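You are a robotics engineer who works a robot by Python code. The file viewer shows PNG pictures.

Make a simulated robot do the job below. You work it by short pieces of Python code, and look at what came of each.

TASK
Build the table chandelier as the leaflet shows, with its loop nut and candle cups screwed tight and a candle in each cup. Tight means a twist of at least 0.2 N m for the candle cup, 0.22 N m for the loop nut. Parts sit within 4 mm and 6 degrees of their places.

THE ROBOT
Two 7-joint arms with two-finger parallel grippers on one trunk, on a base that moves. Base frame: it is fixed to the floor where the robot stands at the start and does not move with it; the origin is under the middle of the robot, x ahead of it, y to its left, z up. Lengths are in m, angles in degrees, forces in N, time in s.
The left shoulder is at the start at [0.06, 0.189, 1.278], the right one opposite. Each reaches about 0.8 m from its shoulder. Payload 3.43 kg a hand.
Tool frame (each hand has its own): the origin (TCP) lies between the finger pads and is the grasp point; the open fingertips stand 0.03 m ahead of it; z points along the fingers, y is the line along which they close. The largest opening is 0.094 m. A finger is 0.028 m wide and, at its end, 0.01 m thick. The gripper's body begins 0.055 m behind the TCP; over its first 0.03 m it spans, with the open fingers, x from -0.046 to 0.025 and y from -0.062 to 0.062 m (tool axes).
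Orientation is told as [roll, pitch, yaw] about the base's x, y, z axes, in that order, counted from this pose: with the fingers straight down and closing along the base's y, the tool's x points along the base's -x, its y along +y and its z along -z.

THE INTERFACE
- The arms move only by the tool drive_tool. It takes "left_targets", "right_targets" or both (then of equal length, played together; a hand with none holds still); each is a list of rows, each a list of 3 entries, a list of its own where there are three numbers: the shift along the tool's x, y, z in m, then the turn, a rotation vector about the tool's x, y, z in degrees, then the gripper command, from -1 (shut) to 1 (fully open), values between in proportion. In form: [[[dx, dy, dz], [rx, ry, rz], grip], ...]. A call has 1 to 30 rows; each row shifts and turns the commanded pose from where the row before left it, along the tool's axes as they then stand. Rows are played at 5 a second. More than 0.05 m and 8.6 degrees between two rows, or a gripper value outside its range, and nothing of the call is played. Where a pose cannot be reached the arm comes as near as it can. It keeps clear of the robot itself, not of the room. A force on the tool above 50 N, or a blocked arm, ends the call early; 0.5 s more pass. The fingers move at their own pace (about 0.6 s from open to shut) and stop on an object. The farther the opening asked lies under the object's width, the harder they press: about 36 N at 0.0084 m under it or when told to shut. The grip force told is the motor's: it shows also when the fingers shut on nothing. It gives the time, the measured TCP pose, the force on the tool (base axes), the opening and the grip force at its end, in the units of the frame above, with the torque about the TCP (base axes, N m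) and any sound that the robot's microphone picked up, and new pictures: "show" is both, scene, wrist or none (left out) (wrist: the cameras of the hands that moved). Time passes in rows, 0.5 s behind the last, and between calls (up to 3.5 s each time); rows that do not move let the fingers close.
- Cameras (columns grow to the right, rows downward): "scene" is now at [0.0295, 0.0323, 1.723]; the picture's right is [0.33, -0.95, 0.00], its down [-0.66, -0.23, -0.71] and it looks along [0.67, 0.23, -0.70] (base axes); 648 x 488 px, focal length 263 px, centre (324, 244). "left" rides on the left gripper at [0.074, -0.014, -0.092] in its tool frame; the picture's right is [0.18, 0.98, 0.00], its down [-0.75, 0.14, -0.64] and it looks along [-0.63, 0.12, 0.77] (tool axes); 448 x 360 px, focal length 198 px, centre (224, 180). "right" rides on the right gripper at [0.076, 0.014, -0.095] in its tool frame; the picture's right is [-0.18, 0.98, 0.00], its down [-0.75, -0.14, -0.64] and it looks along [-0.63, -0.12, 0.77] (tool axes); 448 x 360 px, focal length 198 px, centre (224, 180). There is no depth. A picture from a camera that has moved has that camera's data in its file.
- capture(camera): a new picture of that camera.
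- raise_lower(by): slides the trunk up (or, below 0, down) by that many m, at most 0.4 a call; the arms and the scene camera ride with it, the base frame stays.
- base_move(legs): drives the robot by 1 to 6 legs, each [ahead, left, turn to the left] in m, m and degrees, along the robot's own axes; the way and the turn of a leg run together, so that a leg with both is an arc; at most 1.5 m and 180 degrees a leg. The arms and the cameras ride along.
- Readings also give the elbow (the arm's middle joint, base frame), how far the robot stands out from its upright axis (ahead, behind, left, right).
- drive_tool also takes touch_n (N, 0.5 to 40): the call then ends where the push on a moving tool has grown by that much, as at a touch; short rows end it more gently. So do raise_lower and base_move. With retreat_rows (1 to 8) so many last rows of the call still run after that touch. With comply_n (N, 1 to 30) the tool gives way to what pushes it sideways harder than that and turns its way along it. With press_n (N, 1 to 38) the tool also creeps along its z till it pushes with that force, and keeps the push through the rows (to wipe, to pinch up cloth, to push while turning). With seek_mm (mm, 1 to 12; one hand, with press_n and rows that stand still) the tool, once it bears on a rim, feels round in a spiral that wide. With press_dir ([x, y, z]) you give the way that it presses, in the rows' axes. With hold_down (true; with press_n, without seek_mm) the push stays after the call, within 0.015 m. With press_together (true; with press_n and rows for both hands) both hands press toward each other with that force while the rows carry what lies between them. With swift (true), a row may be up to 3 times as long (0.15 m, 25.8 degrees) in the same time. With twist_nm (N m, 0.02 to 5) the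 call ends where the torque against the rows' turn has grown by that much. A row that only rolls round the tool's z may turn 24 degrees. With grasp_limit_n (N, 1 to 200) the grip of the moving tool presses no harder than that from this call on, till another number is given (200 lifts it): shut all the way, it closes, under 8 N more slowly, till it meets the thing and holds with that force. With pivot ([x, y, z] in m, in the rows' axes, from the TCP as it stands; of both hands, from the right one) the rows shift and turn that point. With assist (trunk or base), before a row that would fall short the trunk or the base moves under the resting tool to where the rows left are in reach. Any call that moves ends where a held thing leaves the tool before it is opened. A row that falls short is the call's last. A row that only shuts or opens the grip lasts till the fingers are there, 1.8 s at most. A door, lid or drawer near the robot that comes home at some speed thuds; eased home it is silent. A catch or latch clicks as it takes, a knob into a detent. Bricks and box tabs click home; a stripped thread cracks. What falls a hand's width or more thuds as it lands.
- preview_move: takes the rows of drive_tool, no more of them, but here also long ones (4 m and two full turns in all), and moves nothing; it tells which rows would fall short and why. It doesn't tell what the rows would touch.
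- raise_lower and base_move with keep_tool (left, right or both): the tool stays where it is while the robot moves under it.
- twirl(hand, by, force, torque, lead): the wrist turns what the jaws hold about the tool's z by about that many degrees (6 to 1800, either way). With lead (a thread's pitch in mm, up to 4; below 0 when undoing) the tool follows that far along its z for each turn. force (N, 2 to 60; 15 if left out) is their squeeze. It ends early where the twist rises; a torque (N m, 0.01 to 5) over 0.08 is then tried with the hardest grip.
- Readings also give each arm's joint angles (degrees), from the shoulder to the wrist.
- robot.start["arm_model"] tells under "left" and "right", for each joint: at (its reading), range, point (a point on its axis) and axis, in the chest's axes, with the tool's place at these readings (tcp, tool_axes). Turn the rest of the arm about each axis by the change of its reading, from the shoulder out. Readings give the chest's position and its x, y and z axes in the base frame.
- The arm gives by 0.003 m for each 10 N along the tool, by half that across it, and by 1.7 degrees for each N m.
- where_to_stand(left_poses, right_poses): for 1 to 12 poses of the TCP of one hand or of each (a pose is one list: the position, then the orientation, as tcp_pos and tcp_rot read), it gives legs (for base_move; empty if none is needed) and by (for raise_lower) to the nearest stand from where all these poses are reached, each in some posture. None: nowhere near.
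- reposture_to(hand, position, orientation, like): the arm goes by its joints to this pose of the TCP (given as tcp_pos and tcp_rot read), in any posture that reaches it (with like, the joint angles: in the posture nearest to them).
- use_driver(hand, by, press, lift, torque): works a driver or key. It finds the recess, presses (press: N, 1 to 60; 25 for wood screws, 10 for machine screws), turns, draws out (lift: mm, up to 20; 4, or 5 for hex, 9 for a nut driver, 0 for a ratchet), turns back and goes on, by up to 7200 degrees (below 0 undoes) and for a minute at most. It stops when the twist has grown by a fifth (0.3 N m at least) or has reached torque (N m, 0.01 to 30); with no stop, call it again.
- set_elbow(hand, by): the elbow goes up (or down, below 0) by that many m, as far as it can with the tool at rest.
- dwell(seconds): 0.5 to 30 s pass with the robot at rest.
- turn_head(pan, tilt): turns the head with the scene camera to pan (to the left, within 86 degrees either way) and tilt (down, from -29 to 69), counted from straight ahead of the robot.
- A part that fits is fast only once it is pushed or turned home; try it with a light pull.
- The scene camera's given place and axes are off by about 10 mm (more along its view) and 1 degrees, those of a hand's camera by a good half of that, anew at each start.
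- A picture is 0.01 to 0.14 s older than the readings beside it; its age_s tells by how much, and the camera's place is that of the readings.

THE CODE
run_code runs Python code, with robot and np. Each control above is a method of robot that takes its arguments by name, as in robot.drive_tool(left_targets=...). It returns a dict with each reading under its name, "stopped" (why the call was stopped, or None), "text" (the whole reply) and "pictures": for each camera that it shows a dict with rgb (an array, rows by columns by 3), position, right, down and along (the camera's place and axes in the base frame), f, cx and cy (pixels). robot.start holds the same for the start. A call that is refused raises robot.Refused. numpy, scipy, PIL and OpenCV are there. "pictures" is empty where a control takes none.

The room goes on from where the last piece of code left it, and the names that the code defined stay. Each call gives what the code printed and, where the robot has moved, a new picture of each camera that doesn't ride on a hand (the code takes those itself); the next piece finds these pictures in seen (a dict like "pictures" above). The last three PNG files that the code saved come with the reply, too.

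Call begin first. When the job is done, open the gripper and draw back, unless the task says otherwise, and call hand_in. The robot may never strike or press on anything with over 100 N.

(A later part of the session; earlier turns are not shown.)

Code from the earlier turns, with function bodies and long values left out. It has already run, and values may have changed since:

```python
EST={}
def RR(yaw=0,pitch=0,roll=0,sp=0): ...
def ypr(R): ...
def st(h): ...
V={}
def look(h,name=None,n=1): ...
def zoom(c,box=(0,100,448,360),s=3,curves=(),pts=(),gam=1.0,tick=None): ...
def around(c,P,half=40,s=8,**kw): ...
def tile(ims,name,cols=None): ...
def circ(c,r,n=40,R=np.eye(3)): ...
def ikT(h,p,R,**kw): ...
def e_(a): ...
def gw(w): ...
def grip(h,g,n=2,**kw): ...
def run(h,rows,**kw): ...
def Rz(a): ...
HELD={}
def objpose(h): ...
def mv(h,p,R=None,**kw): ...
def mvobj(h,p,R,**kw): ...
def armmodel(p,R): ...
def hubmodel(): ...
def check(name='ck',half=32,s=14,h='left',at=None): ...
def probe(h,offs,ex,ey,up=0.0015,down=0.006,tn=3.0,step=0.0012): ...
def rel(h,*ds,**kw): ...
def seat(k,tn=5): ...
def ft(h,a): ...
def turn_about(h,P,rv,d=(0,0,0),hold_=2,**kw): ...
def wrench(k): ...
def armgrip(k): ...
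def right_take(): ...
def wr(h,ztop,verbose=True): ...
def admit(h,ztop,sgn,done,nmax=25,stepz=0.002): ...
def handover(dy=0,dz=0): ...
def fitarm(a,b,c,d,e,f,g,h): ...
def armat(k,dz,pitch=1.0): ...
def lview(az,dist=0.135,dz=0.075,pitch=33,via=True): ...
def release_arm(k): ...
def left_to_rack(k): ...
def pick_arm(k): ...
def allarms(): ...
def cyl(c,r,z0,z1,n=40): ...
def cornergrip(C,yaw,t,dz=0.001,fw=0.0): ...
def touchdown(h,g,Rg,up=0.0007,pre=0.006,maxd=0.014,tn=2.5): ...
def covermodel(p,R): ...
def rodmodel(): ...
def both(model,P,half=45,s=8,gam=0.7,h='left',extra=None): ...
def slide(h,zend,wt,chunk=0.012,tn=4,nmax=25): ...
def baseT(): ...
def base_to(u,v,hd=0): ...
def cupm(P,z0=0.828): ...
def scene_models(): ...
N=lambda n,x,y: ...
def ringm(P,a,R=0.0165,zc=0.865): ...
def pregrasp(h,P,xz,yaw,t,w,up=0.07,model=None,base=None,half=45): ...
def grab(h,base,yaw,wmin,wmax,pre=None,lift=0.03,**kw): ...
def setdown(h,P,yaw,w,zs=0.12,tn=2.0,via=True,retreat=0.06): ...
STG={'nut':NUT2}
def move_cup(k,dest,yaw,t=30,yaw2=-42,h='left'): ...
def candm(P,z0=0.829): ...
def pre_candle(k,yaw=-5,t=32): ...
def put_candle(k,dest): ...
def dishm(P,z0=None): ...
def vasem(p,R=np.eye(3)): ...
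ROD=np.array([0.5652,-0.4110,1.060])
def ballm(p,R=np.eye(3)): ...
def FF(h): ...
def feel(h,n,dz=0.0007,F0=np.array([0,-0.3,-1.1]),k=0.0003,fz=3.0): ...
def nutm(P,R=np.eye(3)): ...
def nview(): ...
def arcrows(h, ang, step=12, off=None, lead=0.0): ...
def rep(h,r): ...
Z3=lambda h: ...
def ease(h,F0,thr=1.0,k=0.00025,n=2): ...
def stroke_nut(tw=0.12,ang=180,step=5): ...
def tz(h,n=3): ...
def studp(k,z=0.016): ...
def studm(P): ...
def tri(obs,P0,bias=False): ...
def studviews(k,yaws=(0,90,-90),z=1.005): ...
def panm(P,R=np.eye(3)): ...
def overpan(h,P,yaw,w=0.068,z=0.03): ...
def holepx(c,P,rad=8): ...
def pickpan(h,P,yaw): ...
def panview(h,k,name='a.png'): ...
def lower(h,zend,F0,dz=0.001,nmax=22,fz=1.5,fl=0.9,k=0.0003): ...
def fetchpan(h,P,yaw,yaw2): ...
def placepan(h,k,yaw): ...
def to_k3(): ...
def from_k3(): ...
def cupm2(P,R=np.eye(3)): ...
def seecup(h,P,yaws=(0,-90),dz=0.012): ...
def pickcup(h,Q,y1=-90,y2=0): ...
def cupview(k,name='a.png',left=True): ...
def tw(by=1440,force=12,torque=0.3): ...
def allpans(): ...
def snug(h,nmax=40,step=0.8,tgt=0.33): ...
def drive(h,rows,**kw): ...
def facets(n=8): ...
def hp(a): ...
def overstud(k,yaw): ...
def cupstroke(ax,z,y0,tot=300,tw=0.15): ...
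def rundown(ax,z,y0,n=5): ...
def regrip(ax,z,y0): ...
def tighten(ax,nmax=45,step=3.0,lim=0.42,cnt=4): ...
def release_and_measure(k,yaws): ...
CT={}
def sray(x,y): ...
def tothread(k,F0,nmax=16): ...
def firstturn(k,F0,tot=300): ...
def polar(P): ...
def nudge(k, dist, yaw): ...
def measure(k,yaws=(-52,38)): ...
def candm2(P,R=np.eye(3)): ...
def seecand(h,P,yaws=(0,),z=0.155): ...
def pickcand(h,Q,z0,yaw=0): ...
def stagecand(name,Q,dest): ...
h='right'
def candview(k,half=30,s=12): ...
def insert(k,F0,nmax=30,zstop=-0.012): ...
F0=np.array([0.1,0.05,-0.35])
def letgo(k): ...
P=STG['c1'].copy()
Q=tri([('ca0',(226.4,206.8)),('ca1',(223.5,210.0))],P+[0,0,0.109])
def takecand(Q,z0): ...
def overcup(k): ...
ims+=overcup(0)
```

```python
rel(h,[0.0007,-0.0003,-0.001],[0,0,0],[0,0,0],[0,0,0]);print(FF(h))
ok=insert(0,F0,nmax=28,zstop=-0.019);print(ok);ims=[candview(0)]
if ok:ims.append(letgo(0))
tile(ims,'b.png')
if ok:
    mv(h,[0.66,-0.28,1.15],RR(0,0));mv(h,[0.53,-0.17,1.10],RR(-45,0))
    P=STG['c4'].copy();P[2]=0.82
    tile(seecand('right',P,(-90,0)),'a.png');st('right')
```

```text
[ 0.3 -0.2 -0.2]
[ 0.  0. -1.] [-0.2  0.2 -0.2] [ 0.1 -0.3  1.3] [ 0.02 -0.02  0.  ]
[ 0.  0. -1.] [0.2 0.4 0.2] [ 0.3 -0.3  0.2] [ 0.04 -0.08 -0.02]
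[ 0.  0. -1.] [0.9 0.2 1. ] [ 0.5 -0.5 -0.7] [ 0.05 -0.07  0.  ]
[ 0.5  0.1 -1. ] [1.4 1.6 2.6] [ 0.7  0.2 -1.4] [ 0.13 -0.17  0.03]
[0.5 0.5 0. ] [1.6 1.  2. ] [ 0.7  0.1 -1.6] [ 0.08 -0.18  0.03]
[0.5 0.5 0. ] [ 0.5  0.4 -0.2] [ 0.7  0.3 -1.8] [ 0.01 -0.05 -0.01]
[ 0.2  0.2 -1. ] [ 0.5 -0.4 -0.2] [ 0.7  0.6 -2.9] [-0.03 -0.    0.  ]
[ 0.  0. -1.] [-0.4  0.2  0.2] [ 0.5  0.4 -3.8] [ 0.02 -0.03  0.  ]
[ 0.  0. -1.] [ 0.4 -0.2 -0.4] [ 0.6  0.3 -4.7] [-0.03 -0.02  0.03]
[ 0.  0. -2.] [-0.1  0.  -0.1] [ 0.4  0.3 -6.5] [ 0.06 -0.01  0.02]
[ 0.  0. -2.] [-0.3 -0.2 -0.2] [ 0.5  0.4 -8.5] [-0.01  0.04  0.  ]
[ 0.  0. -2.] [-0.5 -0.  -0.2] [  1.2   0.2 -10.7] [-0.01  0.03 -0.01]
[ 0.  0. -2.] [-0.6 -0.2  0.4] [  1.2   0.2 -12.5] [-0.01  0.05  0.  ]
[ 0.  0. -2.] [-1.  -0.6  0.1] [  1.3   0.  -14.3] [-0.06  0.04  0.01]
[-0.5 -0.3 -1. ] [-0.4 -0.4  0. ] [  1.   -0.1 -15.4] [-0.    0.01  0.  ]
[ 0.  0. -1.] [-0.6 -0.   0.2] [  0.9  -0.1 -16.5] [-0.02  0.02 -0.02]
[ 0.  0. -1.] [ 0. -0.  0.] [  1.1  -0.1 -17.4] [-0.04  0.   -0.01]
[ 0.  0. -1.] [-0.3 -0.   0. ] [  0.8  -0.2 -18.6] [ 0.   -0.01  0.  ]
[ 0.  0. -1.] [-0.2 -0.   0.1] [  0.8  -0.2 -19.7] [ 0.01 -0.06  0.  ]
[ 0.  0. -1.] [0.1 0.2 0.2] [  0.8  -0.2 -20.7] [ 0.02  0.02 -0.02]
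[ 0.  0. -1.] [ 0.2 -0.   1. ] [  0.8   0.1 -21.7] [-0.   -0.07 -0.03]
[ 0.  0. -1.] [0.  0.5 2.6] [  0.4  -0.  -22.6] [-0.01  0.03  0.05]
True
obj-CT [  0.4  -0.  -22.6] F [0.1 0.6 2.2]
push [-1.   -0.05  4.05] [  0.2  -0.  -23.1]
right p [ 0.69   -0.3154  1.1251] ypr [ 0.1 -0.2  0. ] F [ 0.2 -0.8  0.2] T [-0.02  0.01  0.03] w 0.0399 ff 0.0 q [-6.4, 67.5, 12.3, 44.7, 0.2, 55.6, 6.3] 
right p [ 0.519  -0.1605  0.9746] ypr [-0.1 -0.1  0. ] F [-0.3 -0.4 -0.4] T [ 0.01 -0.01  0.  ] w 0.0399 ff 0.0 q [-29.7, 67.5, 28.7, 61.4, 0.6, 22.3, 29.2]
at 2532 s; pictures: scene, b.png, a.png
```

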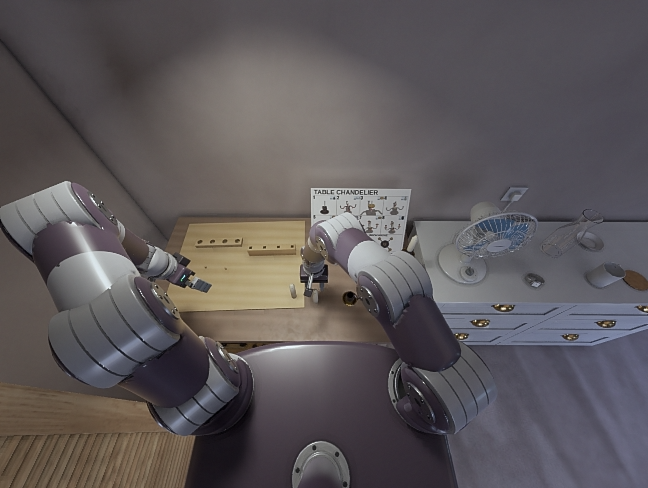

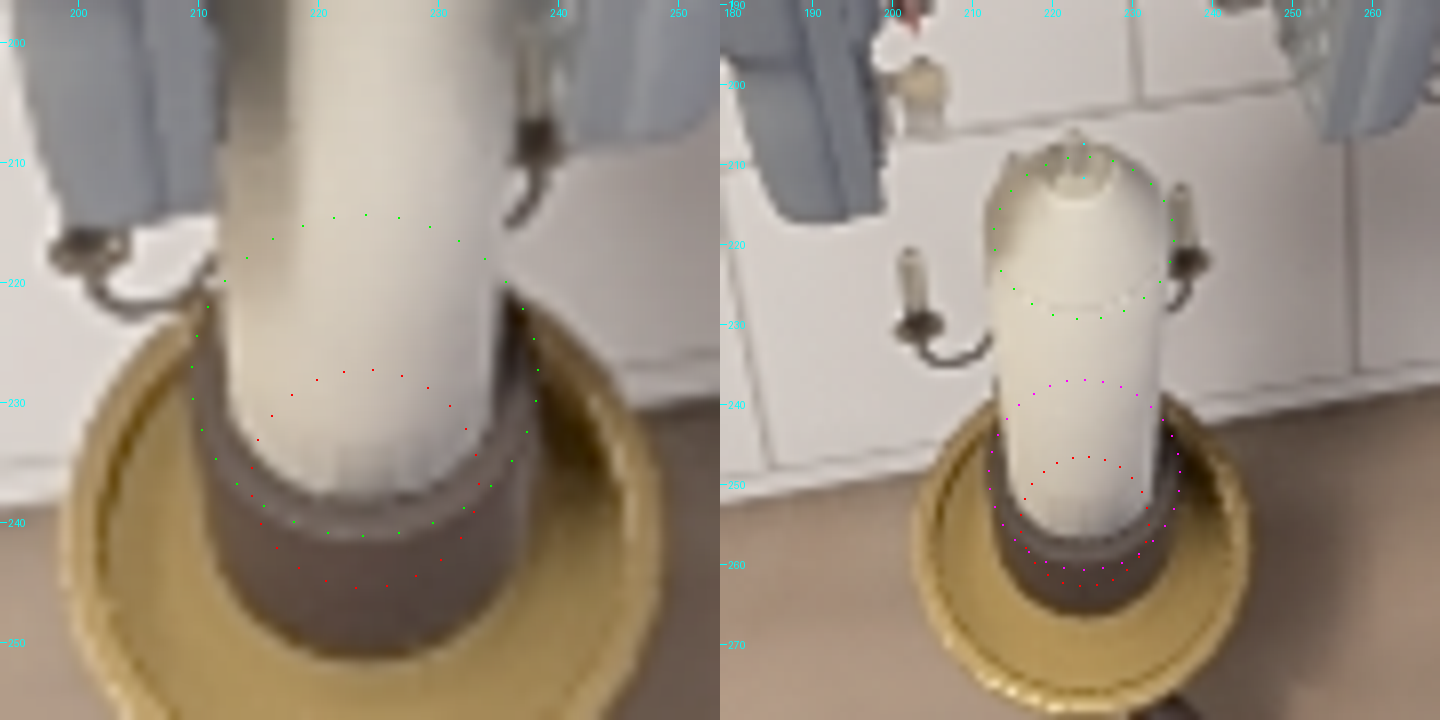

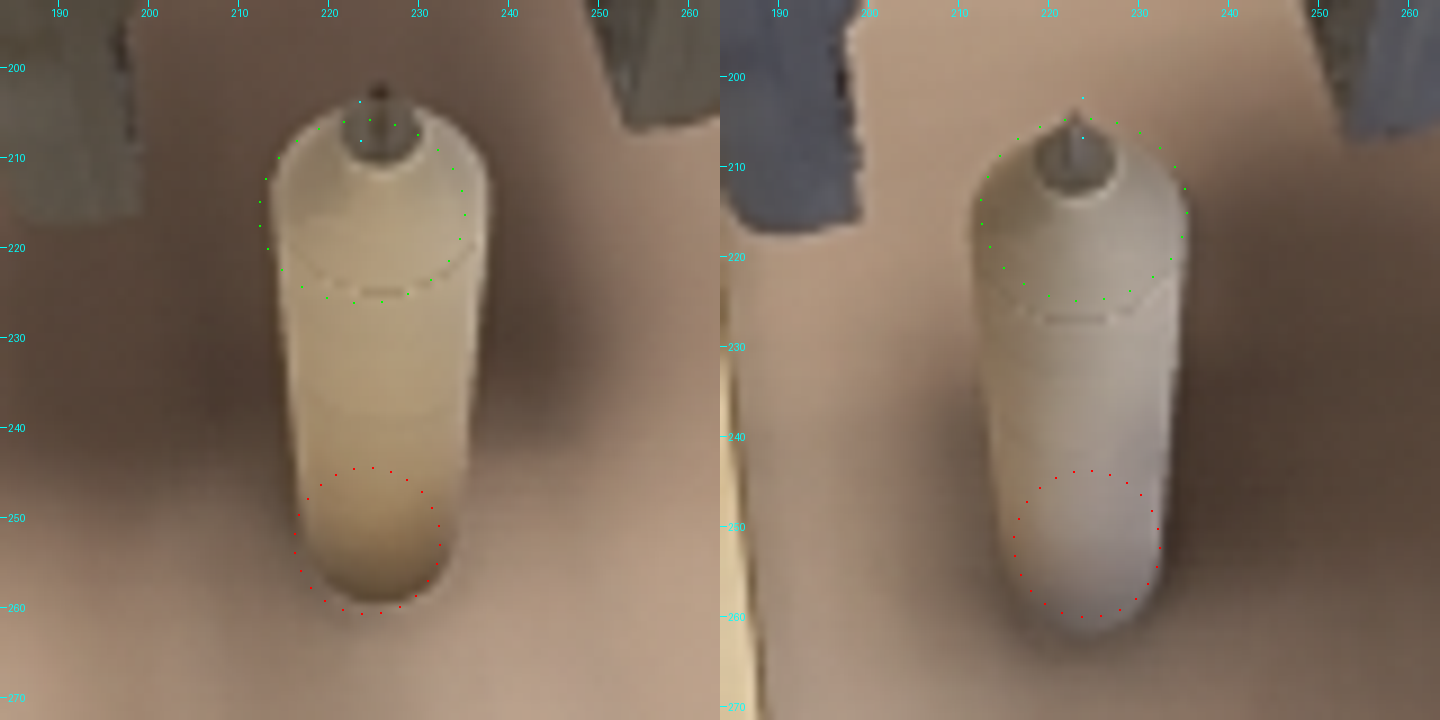

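```python
Q=tri([('ca0',(225.8,207.1)),('ca1',(223.1,209.3))],P+[0,0,0.109])
ims=takecand(Q,0.82)
mvobj(h,[0.42,-0.22,1.025],Rz(0));mvobj(h,[0.40,-0.42,1.025],Rz(0));mvobj(h,CT[2]+[0,0,0.035],Rz(0));ims+=overcup(2);tile(ims,'a.png')
```

```text
tri [ 0.517  -0.1595  0.93  ] res [ 0.6  0.7  0.6 -0.7]
right p [ 0.5171 -0.1591  0.9256] ypr [ 0.  -0.2 -0.2] F [-0.3 -0.3  0.2] T [-0.01 -0.03  0.02] w 0.0207 ff 15.5 q [-30.1, 78.1, 26.2, 53.5, -0.1, 22.4, 30.3] 
[-0.0004  0.0004  0.1056]
SHORT right [-0.0008 -0.0018 -0.0039]
right p [ 0.4428 -0.5082  1.0982] ypr [-0.2  0.2 -0.2] F [-0.6 -0.3  0.5] T [-0.01  0.01  0.01] w 0.0207 ff 15.5 q [23.1, 27.3, 44.4, 95.7, -0.1, 12.2, -22.8] 
obj-CT [-0.   0.2  4. ] F [-0.  -0.1 -0.5]
at 2550 s; pictures: scene, a.png
```

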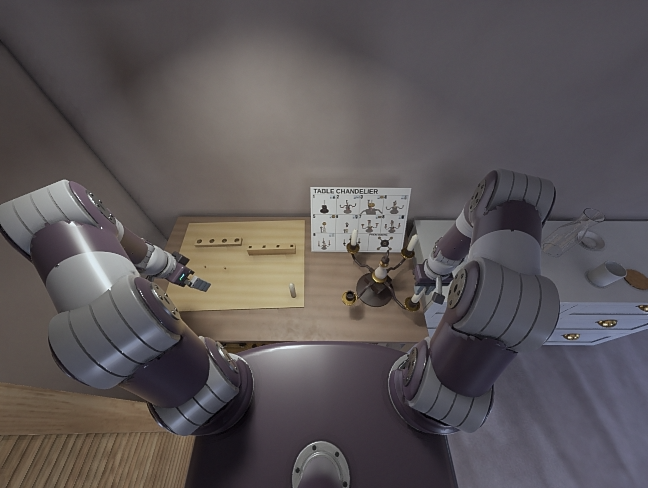

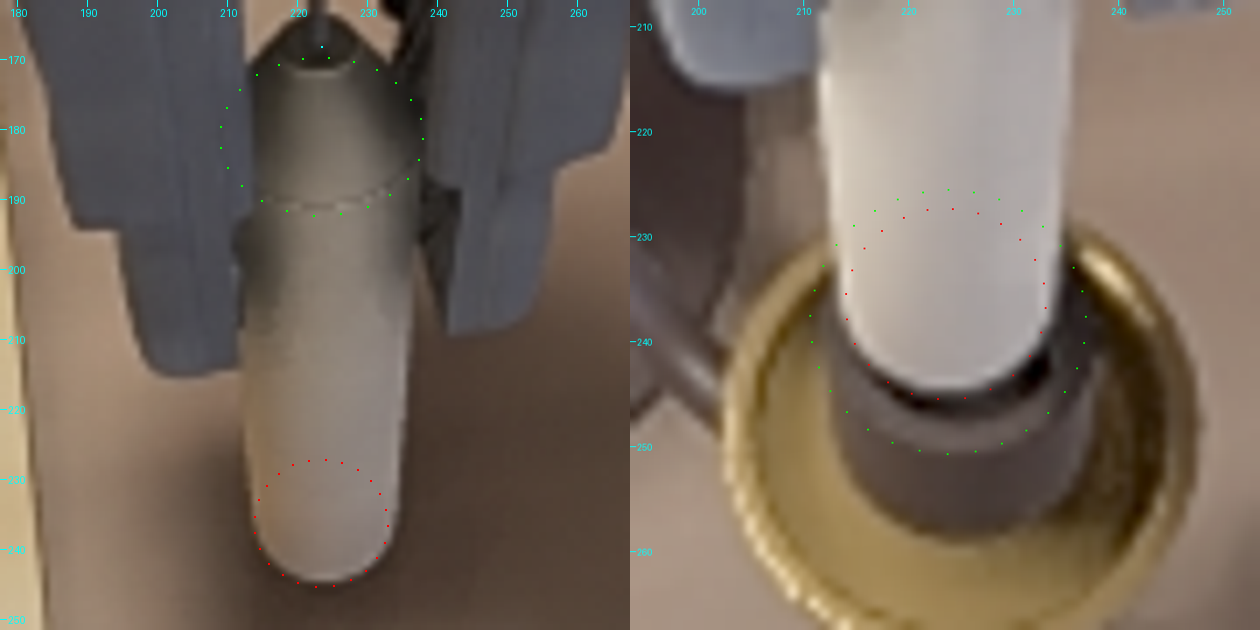

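```python
rel(h,[-0.0006,-0.0016,-0.001],[0,0,0],[0,0,0],[0,0,0]);print(FF(h));candview(2).save('a.png')
```

```text
[-0.1 -0.1 -0.2]
obj-CT [-0.7 -1.1  3.2] F [-0.1 -0.1 -0.2]
at 2551 s; pictures: scene, a.png
```

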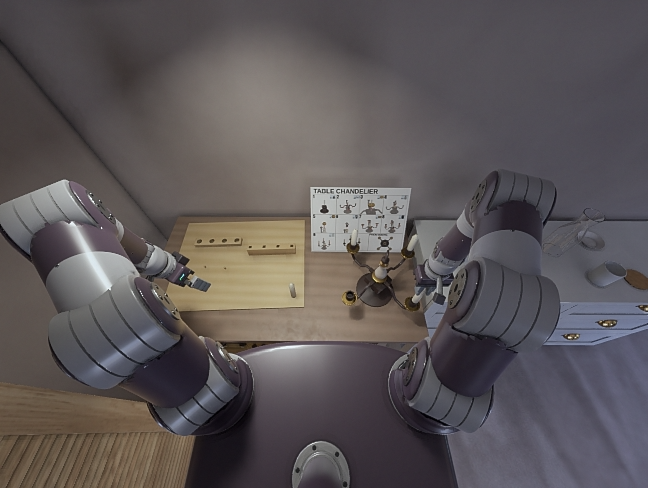

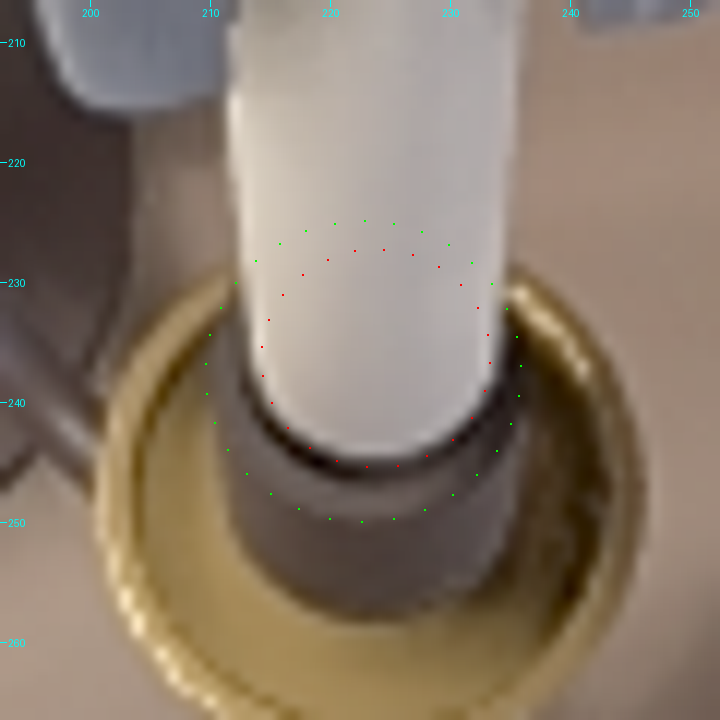

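```python
F0=np.array([0,0,-0.3])
ok=insert(2,F0,nmax=28,zstop=-0.019);print(ok);ims=[candview(2)]
if ok:ims.append(letgo(2))
tile(ims,'b.png')
if ok:
    mv(h,[0.42,-0.47,1.16],RR(0,0));mv(h,[0.42,-0.25,1.15],RR(0,0));mv(h,[0.52,-0.09,1.08],RR(-45,0))
    P=STG['c3'].copy();P[2]=0.828
    tile(seecand('right',P,(-80,0)),'a.png');st('right')
```

```text
[ 0.  0. -1.] [-0.2  0.2 -0.3] [-0.7 -0.7  2.3] [-0.    0.01 -0.03]
[ 0.  0. -1.] [ 0.3 -0.2 -0.1] [-0.7 -0.9  1.2] [-0.    0.01  0.02]
[ 0.  0. -1.] [ 0.3 -0.   0. ] [-0.7 -0.8  0.3] [-0.01 -0.    0.01]
[ 0.  0. -1.] [ 0.1  0.3 -0.2] [-0.7 -0.7 -0.5] [ 0.01  0.01 -0.05]
[ 0.  0. -1.] [-0.  -0.2  0.1] [-0.7 -0.7 -1.5] [ 0.02 -0.   -0.04]
[ 0.  0. -1.] [0.  0.2 0.2] [-0.8 -0.7 -2.3] [ 0.01  0.02 -0.01]
[ 0.  0. -1.] [ 0.2 -0.3 -0.1] [-0.8 -0.7 -3.1] [0.   0.   0.04]
[ 0.  0. -1.] [-0.1 -0.1  0. ] [-0.6 -0.7 -4.2] [ 0.02  0.02 -0.02]
[ 0.  0. -2.] [ 0.   0.3 -0.2] [-0.9 -0.5 -6.1] [ 0.03  0.02 -0.01]
[ 0.  0. -2.] [0.2 0.3 0.3] [-0.8 -0.7 -8.1] [ 0.02 -0.08  0.03]
[ 0.  0. -2.] [ 0.  -0.1 -0.1] [ -1.   -0.7 -10.2] [ 0.05  0.04 -0.02]
[ 0.  0. -2.] [-0.2  0.   0.4] [ -1.1  -0.6 -12.1] [-0.01 -0.    0.  ]
[ 0.  0. -2.] [-0.4  0.1 -0.1] [ -0.9  -0.4 -14. ] [-0.01  0.02  0.02]
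[ 0.  0. -1.] [-0.1 -0.4  0. ] [ -0.8  -0.5 -14.9] [-0.03  0.02 -0.02]
[ 0.  0. -1.] [-0.2  0.1  0.1] [ -0.6  -0.5 -16. ] [ 0.    0.04 -0.01]
[ 0.  0. -1.] [-0.3 -0.4  0.3] [ -0.6  -0.3 -17.1] [-0.03  0.05 -0.02]
[ 0.  0. -1.] [-0.3  0.3 -0.1] [ -0.6  -0.2 -18.3] [ 0.   -0.01 -0.01]
[ 0.  0. -1.] [ 0.2 -0.2  0.1] [ -0.5  -0.2 -19.3] [0.03 0.04 0.  ]
[ 0.  0. -1.] [ 0.5 -0.1  0.1] [ -0.4  -0.1 -20.2] [-0.03  0.05  0.  ]
[ 0.  0. -1.] [-0.3 -0.1 -0.5] [ -0.4  -0.3 -21.1] [-0.03  0.03  0.  ]
[ 0.  0. -1.] [-1.3 -0.5  0.6] [ -0.7  -0.5 -22.2] [-0.03  0.17  0.04]
[-0.5 -0.2 -1. ] [0.3 0.4 1. ] [ -0.7  -0.7 -23. ] [ 0.01 -0.11  0.01]
[ 0.  0. -1.] [-0.3 -0.4  4. ] [ -0.9  -0.9 -23.8] [-0.03 -0.    0.01]
True
obj-CT [ -0.9  -0.9 -23.8] F [-0.3 -0.4  3.7]
push [-0.5 -0.4  3.8] [ -1.   -0.9 -24.3]
right p [ 0.442  -0.5094  1.1253] ypr [-0.2 -0.1 -0.2] F [ 0.1 -1.1  0.9] T [0.01 0.   0.04] w 0.0395 ff 0.1 q [23.5, 23.3, 42.8, 98.3, -0.5, 15.6, -22.8] 
SHORT right [0.0008 0.0043 0.0008]
SHORT right [-0.002  -0.0042 -0.0007]
right p [ 0.5346 -0.0703  0.9831] ypr [0.  0.4 0.1] F [-0.3  0.5  0.7] T [ 0.01  0.   -0.02] w 0.0395 ff 0.1 q [-38.0, 76.8, 20.1, 46.4, -0.3, 36.1, 38.1]
at 2588 s; pictures: scene, b.png, a.png
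```

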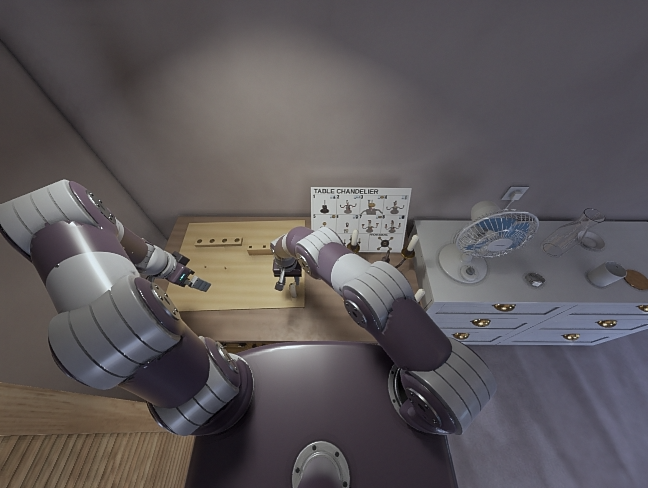

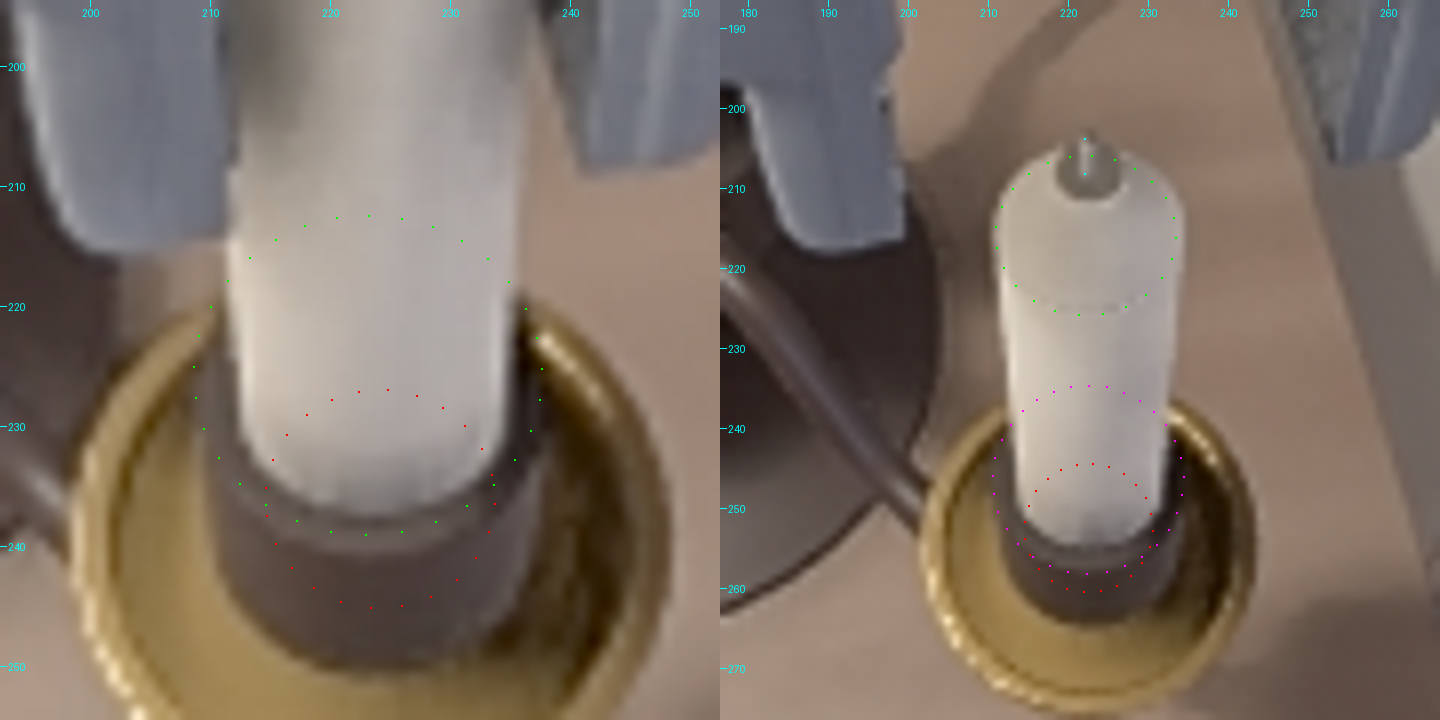

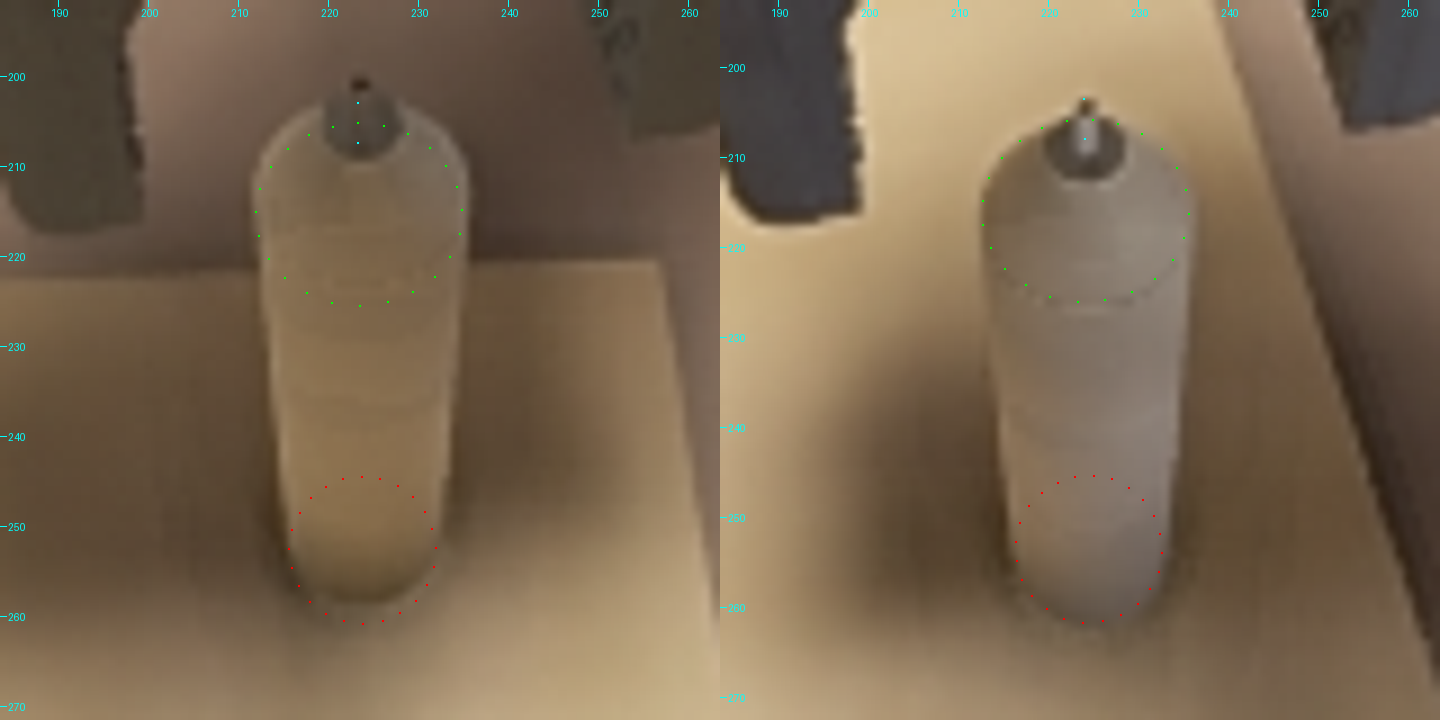

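```python
Q=tri([('ca0',(223.6,205.4)),('ca1',(224.1,208.7))],P+[0,0,0.109])
ims=takecand(Q,0.828)
mvobj(h,[0.48,-0.22,1.025],Rz(0));mvobj(h,CT[1]+[0,0,0.035],Rz(0));ims+=overcup(1);tile(ims,'a.png')
```

```text
tri [ 0.5338 -0.0706  0.9382] res [ 0.6  0.8  0.6 -0.8]
right p [ 0.534  -0.0707  0.9334] ypr [ 0.3 -0.4  0. ] F [ 0.2 -0.6  0.4] T [-0.01 -0.02  0.  ] w 0.0206 ff 15.3 q [-37.9, 90.0, 14.8, 36.7, 0.3, 38.6, 37.4] 
[-0.0007  0.      0.1054]
right p [ 0.468  -0.2887  1.0958] ypr [ 0.3 -0.1  0. ] F [-0.6 -0.2  0.4] T [ 0.    0.   -0.03] w 0.0206 ff 15.4 q [-15.0, 29.7, 42.9, 93.6, 0.3, 13.8, 14.4] 
obj-CT [-0.2 -0.4  2.9] F [-0.1  0.3 -0.3]
at 2603 s; pictures: scene, a.png
```

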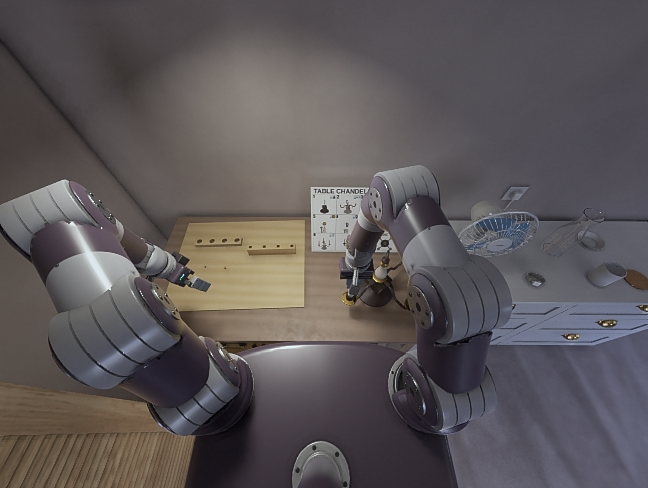

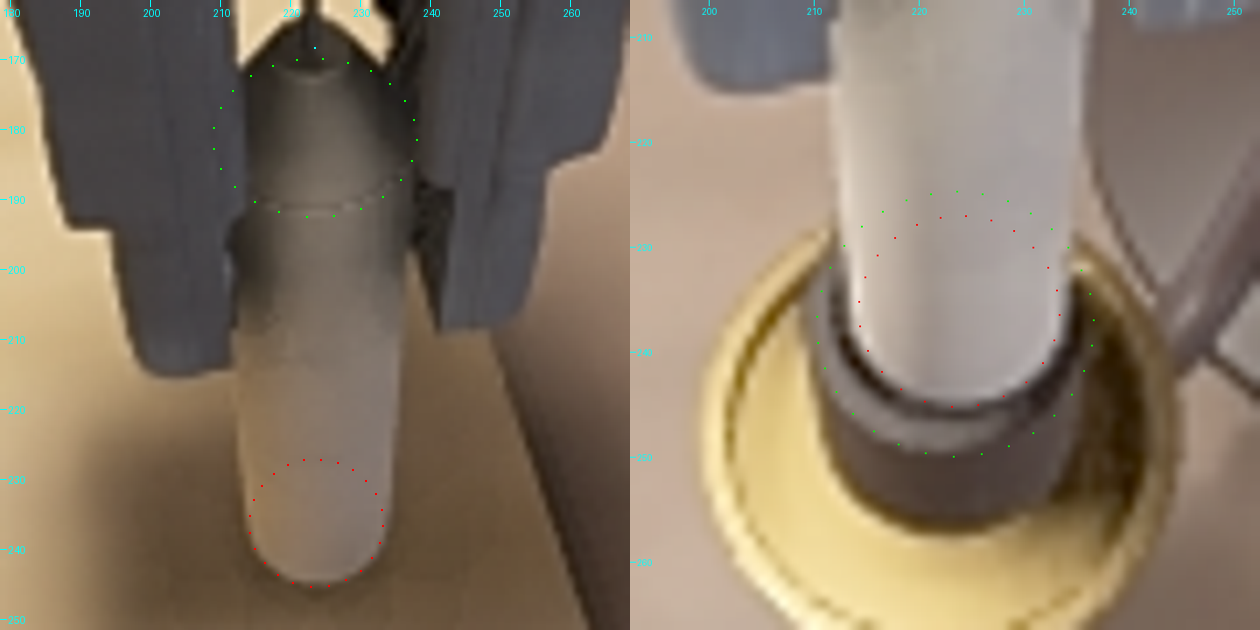

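```python
rel(h,[0.0004,0.0014,-0.0005],[0,0,0],[0,0,0],[0,0,0]);print(FF(h));i0=candview(1)
ok=insert(1,F0,nmax=28,zstop=-0.019);print(ok);ims=[i0,candview(1)]
if ok:ims.append(letgo(1))
tile([i.resize((600,600)) for i in ims],'b.png')
```

```text
[-0.2 -0.  -0.6]
obj-CT [0.4 0.9 2.6] F [-0.2 -0.  -0.6]
[ 0.  0. -1.] [ 0.1  0.1 -0.1] [0.4 1.  1.8] [-0.02  0.02  0.02]
[ 0.  0. -1.] [-0.   0.2  0.1] [0.5 1.1 0.8] [ 0.01 -0.01  0.  ]
[ 0.  0. -1.] [ 0.4  0.1 -0.1] [ 0.7  1.  -0.4] [ 0.    0.   -0.03]
[ 0.  0. -1.] [ 0.2 -0.4  0.3] [ 0.7  0.8 -1.4] [-0.02  0.02  0.01]
[ 0.  0. -1.] [-0.1 -0.3  0.4] [ 0.7  0.8 -2.3] [-0.01  0.05  0.02]
[ 0.  0. -1.] [-0.1 -0.3  0. ] [ 0.9  0.7 -3.1] [-0.05 -0.02 -0.03]
[ 0.  0. -1.] [ 0.1 -0.3  0.3] [ 0.9  0.8 -4.1] [-0.    0.03 -0.01]
[ 0.  0. -2.] [0.4 0.1 0.1] [ 1.   0.8 -6.1] [-0.03 -0.03  0.04]
[ 0.  0. -2.] [-0.  -0.   0.1] [ 1.   0.9 -8.1] [ 0.04 -0.   -0.01]
[ 0.  0. -2.] [ 0.4 -0.1 -0.1] [  1.    0.9 -10.1] [-0.01 -0.02  0.  ]
[ 0.  0. -2.] [-0.5 -0.9  0.1] [  0.9   0.9 -12.1] [-0.09 -0.04  0.  ]
[-0.2 -0.5 -2. ] [ 0.4 -0.6 -0.5] [  0.7   0.7 -14.1] [-0.03 -0.03  0.01]
[ 0.2 -0.3 -1. ] [ 0.3 -0.4  0.2] [  0.8   0.5 -15.1] [ 0.03 -0.03 -0.01]
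[ 0.  0. -1.] [-0.  -0.4 -0.3] [  0.8   0.7 -16. ] [-0.02 -0.01  0.03]
[ 0.  0. -1.] [-0.   0.  -0.2] [  0.8   0.8 -16.7] [ 0.01 -0.01  0.02]
[ 0.  0. -1.] [ 0.2 -0.1 -0.1] [  0.9   0.9 -17.7] [ 0.01 -0.02  0.02]
[ 0.  0. -1.] [ 0.3 -0.5  0. ] [  1.    0.7 -18.7] [ 0.    0.02 -0.03]
[ 0.  0. -1.] [-0.1  0.1 -0.4] [  0.9   0.7 -19.6] [ 0.02  0.01 -0.02]
[ 0.  0. -1.] [ 0.3  0.2 -0.2] [  0.9   0.8 -20.6] [-0.    0.01 -0.02]
[ 0.  0. -1.] [-0.1  0.4  1.3] [  0.9   0.6 -21.6] [-0.03  0.02  0.02]
True
obj-CT [  0.9   0.6 -21.6] F [-0.1  0.4  1. ]
push [-0.2  0.2  2.4] [  0.7   0.8 -22.3]
right p [ 0.4693 -0.2879  1.1254] ypr [ 0.1 -0.2 -0.2] F [-0.3 -1.  -0.4] T [0.02 0.02 0.01] w 0.0399 ff 0.1 q [-15.4, 25.4, 41.1, 96.1, -0.2, 17.7, 15.6]
at 2628 s; pictures: scene, b.png
```

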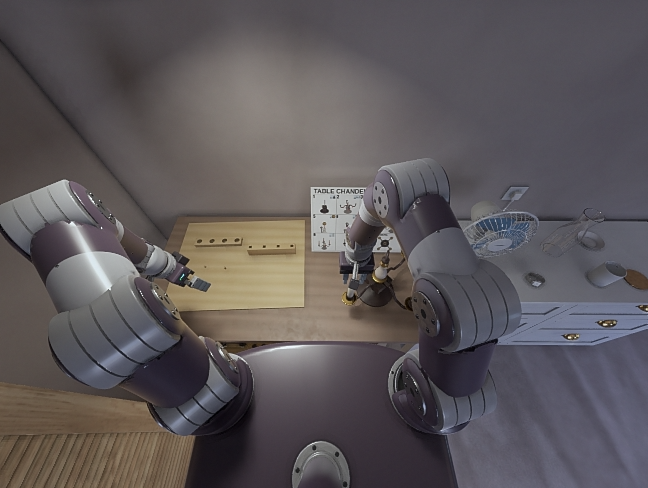

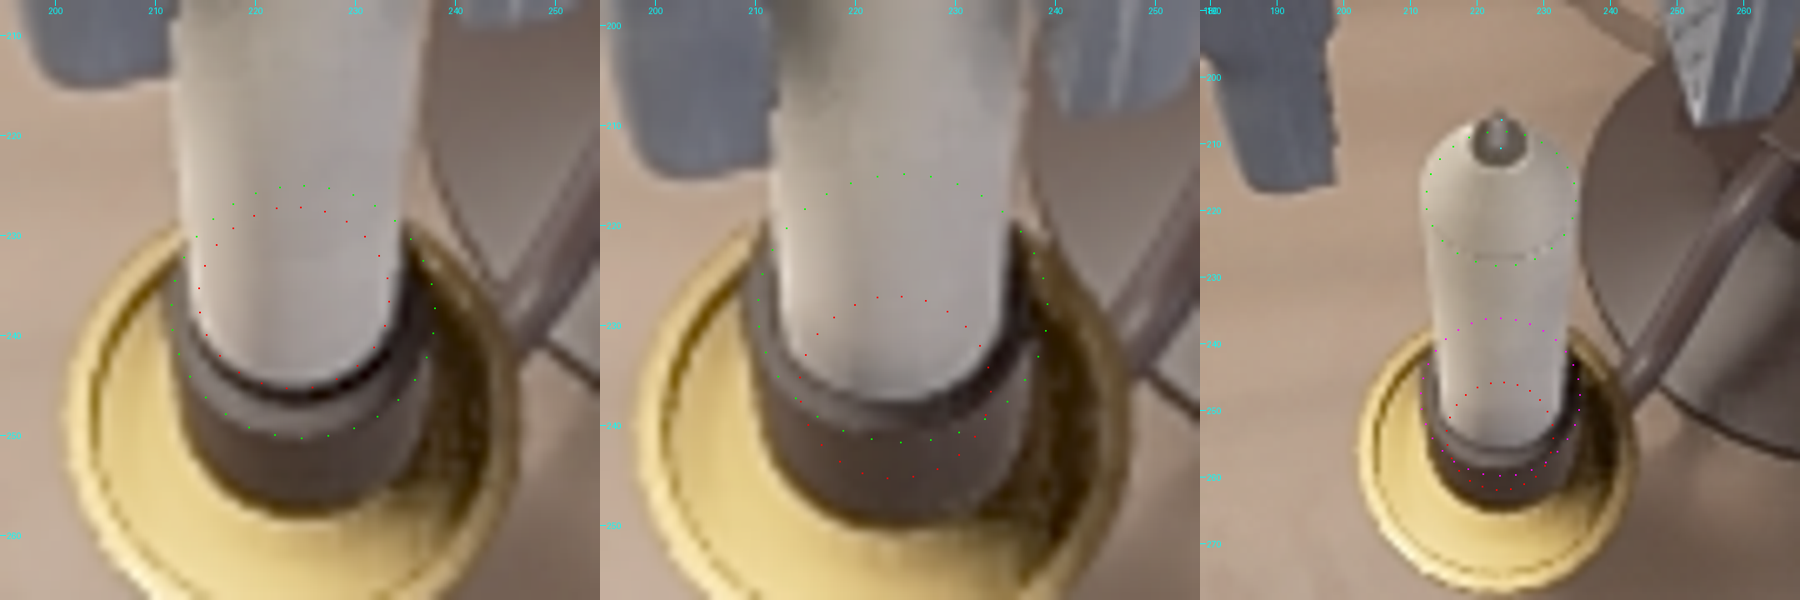

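```python
h='right'
mv(h,[0.48,-0.30,1.18],RR(-10,0));mv(h,[0.5655,-0.4115,1.175],RR(-18.5,0),grip=gw(0.035),hold=1)
mv(h,[0.5655,-0.4115,1.14],RR(-18.5,0),step=0.01,hold=1,touch_n=3);mv(h,[0.5655,-0.4115,1.120],RR(-18.5,0),step=0.007,hold=2,touch_n=3);st(h)
c=look(h,'nn',3);around(c,ROD+[0,0,0.015],45,8,gam=0.6,curves=nutm([0.5655,-0.4115,1.0535],Rz(-18.5))).save('a.png')
```

```text
right p [ 0.566  -0.4119  1.1197] ypr [-18.7  -0.    0.2] F [ 0.   0.  -0.6] T [0.03 0.   0.06] w 0.0351 ff 0.1 q [4.7, 39.3, 32.3, 78.8, 0.6, 29.4, 13.5]
at 2634 s; pictures: scene, a.png
```

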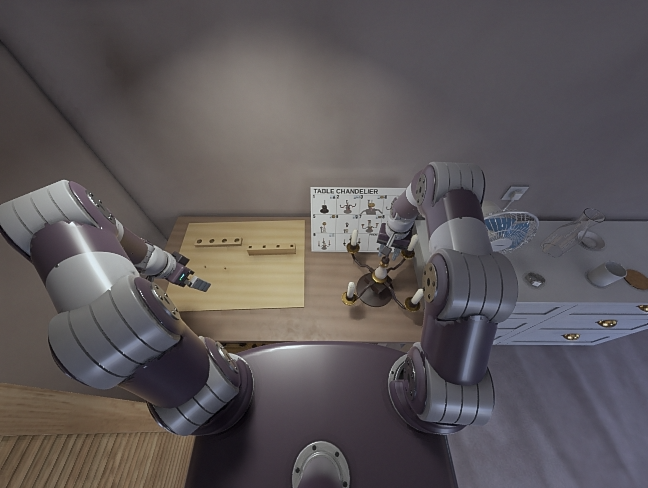

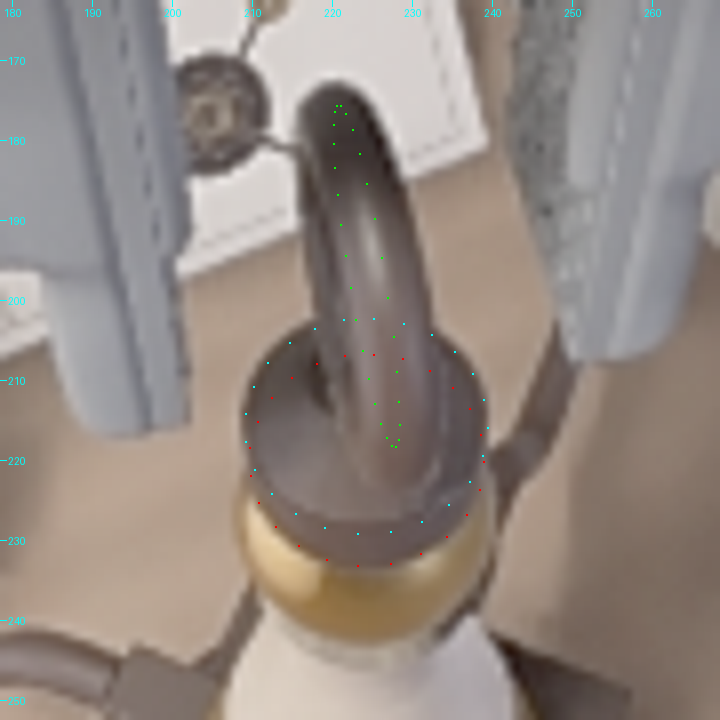

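```python
rel(h,0.0004*e_(-108),[0,0,0]);grip(h,gw(0.012),2)
r=grip(h,-1,5,grasp_limit_n=200);rep(h,r)
ease(h,np.zeros(3),thr=1.3,n=2,k=0.00015)
for i in range(12):
    r=run(h,[[[0,0,0],[0,0,0.6],-1.]]+[[[0,0,0],[0,0,0],-1.]]);T=tz(h,3);print(ypr(EST[h]['R']),T,FF(h),r['right_grip_width'])
    if T[1:].mean()>0.4:break
```

```text
yaw [-18.   -0.3   0. ] p [ 566.3 -412.1 1120.3] F [-0.7 -0.6  1.5] T [ 0.06 -0.05  0.38] w 0.0076 j7 13.2 
[-18.2  -0.3  -0. ] [0.72 0.73 0.74] [-1.  -1.8 -0.1] 0.0076
at 2638 s; pictures: scene
```

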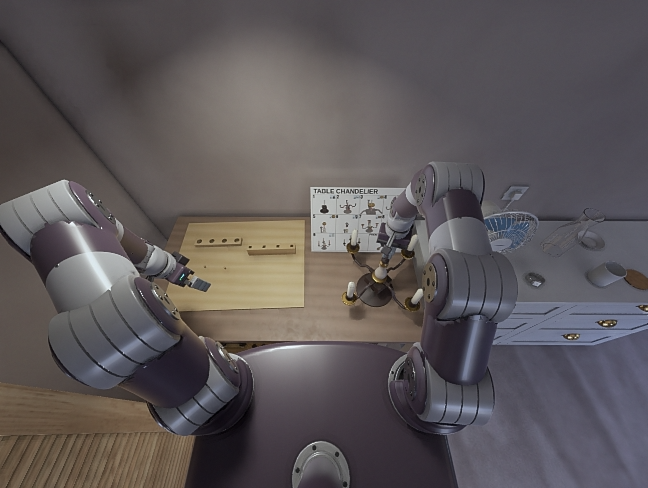

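```python
r=run(h,[[[0,0,0],[0,0,-0.9],-1.]]+Z3(h));rep(h,r)
grip(h,gw(0.012),1);grip(h,gw(0.045),2)
r=rel(h,*[[0,0,0.01]]*6,[0,0,0],touch_n=4)
mv(h,[0.45,-0.42,1.22],RR(0,0),grip=1);mv(h,[0.36,-0.45,1.20],RR(10,12),hold=1);st(h)
print(ikT('left',[0.50,-0.13,1.08],RR(-75,35)))
mv('left',[0.48,0.0,1.15],RR(-55,25));mv('left',[0.50,-0.13,1.10],RR(-72,33),hold=1);st('left')
a=look('left','bl',4);b=look('right','br',4)
cv=allpans()[:4]
zoom(a,(110,120,380,300),5,gam=0.7,curves=cv).save('a.png');zoom(b,(40,120,400,360),4,gam=0.7,curves=cv).save('b.png')
```

```text
yaw [-18.   -0.4  -0.1] p [ 566.5 -412.  1120.6] F [-0.9 -1.8 -0.1] T [-0.   -0.04  0.41] w 0.0076 j7 13.3 
right p [ 0.359  -0.4505  1.2017] ypr [10.  11.9  0.2] F [-0.2  0.5 -0.2] T [ 0.    0.   -0.02] w 0.0941 ff 0.1 q [24.3, -17.5, 56.6, 123.2, 41.4, 10.4, -74.7] 
(array([  -3.,   20.,   77.,   63.,   79.,   34., -145.]), 0.0)
left p [ 0.4992 -0.1281  1.0996] ypr [-72.5  33.2   0.4] F [-0.2  0.3 -0.1] T [-0.04 -0.03 -0.02] w 0.0935 ff 0.2 q [-3.6, 13.5, 78.1, 67.4, 78.1, 31.4, -141.1]
at 2649 s; pictures: scene, a.png, b.png
```

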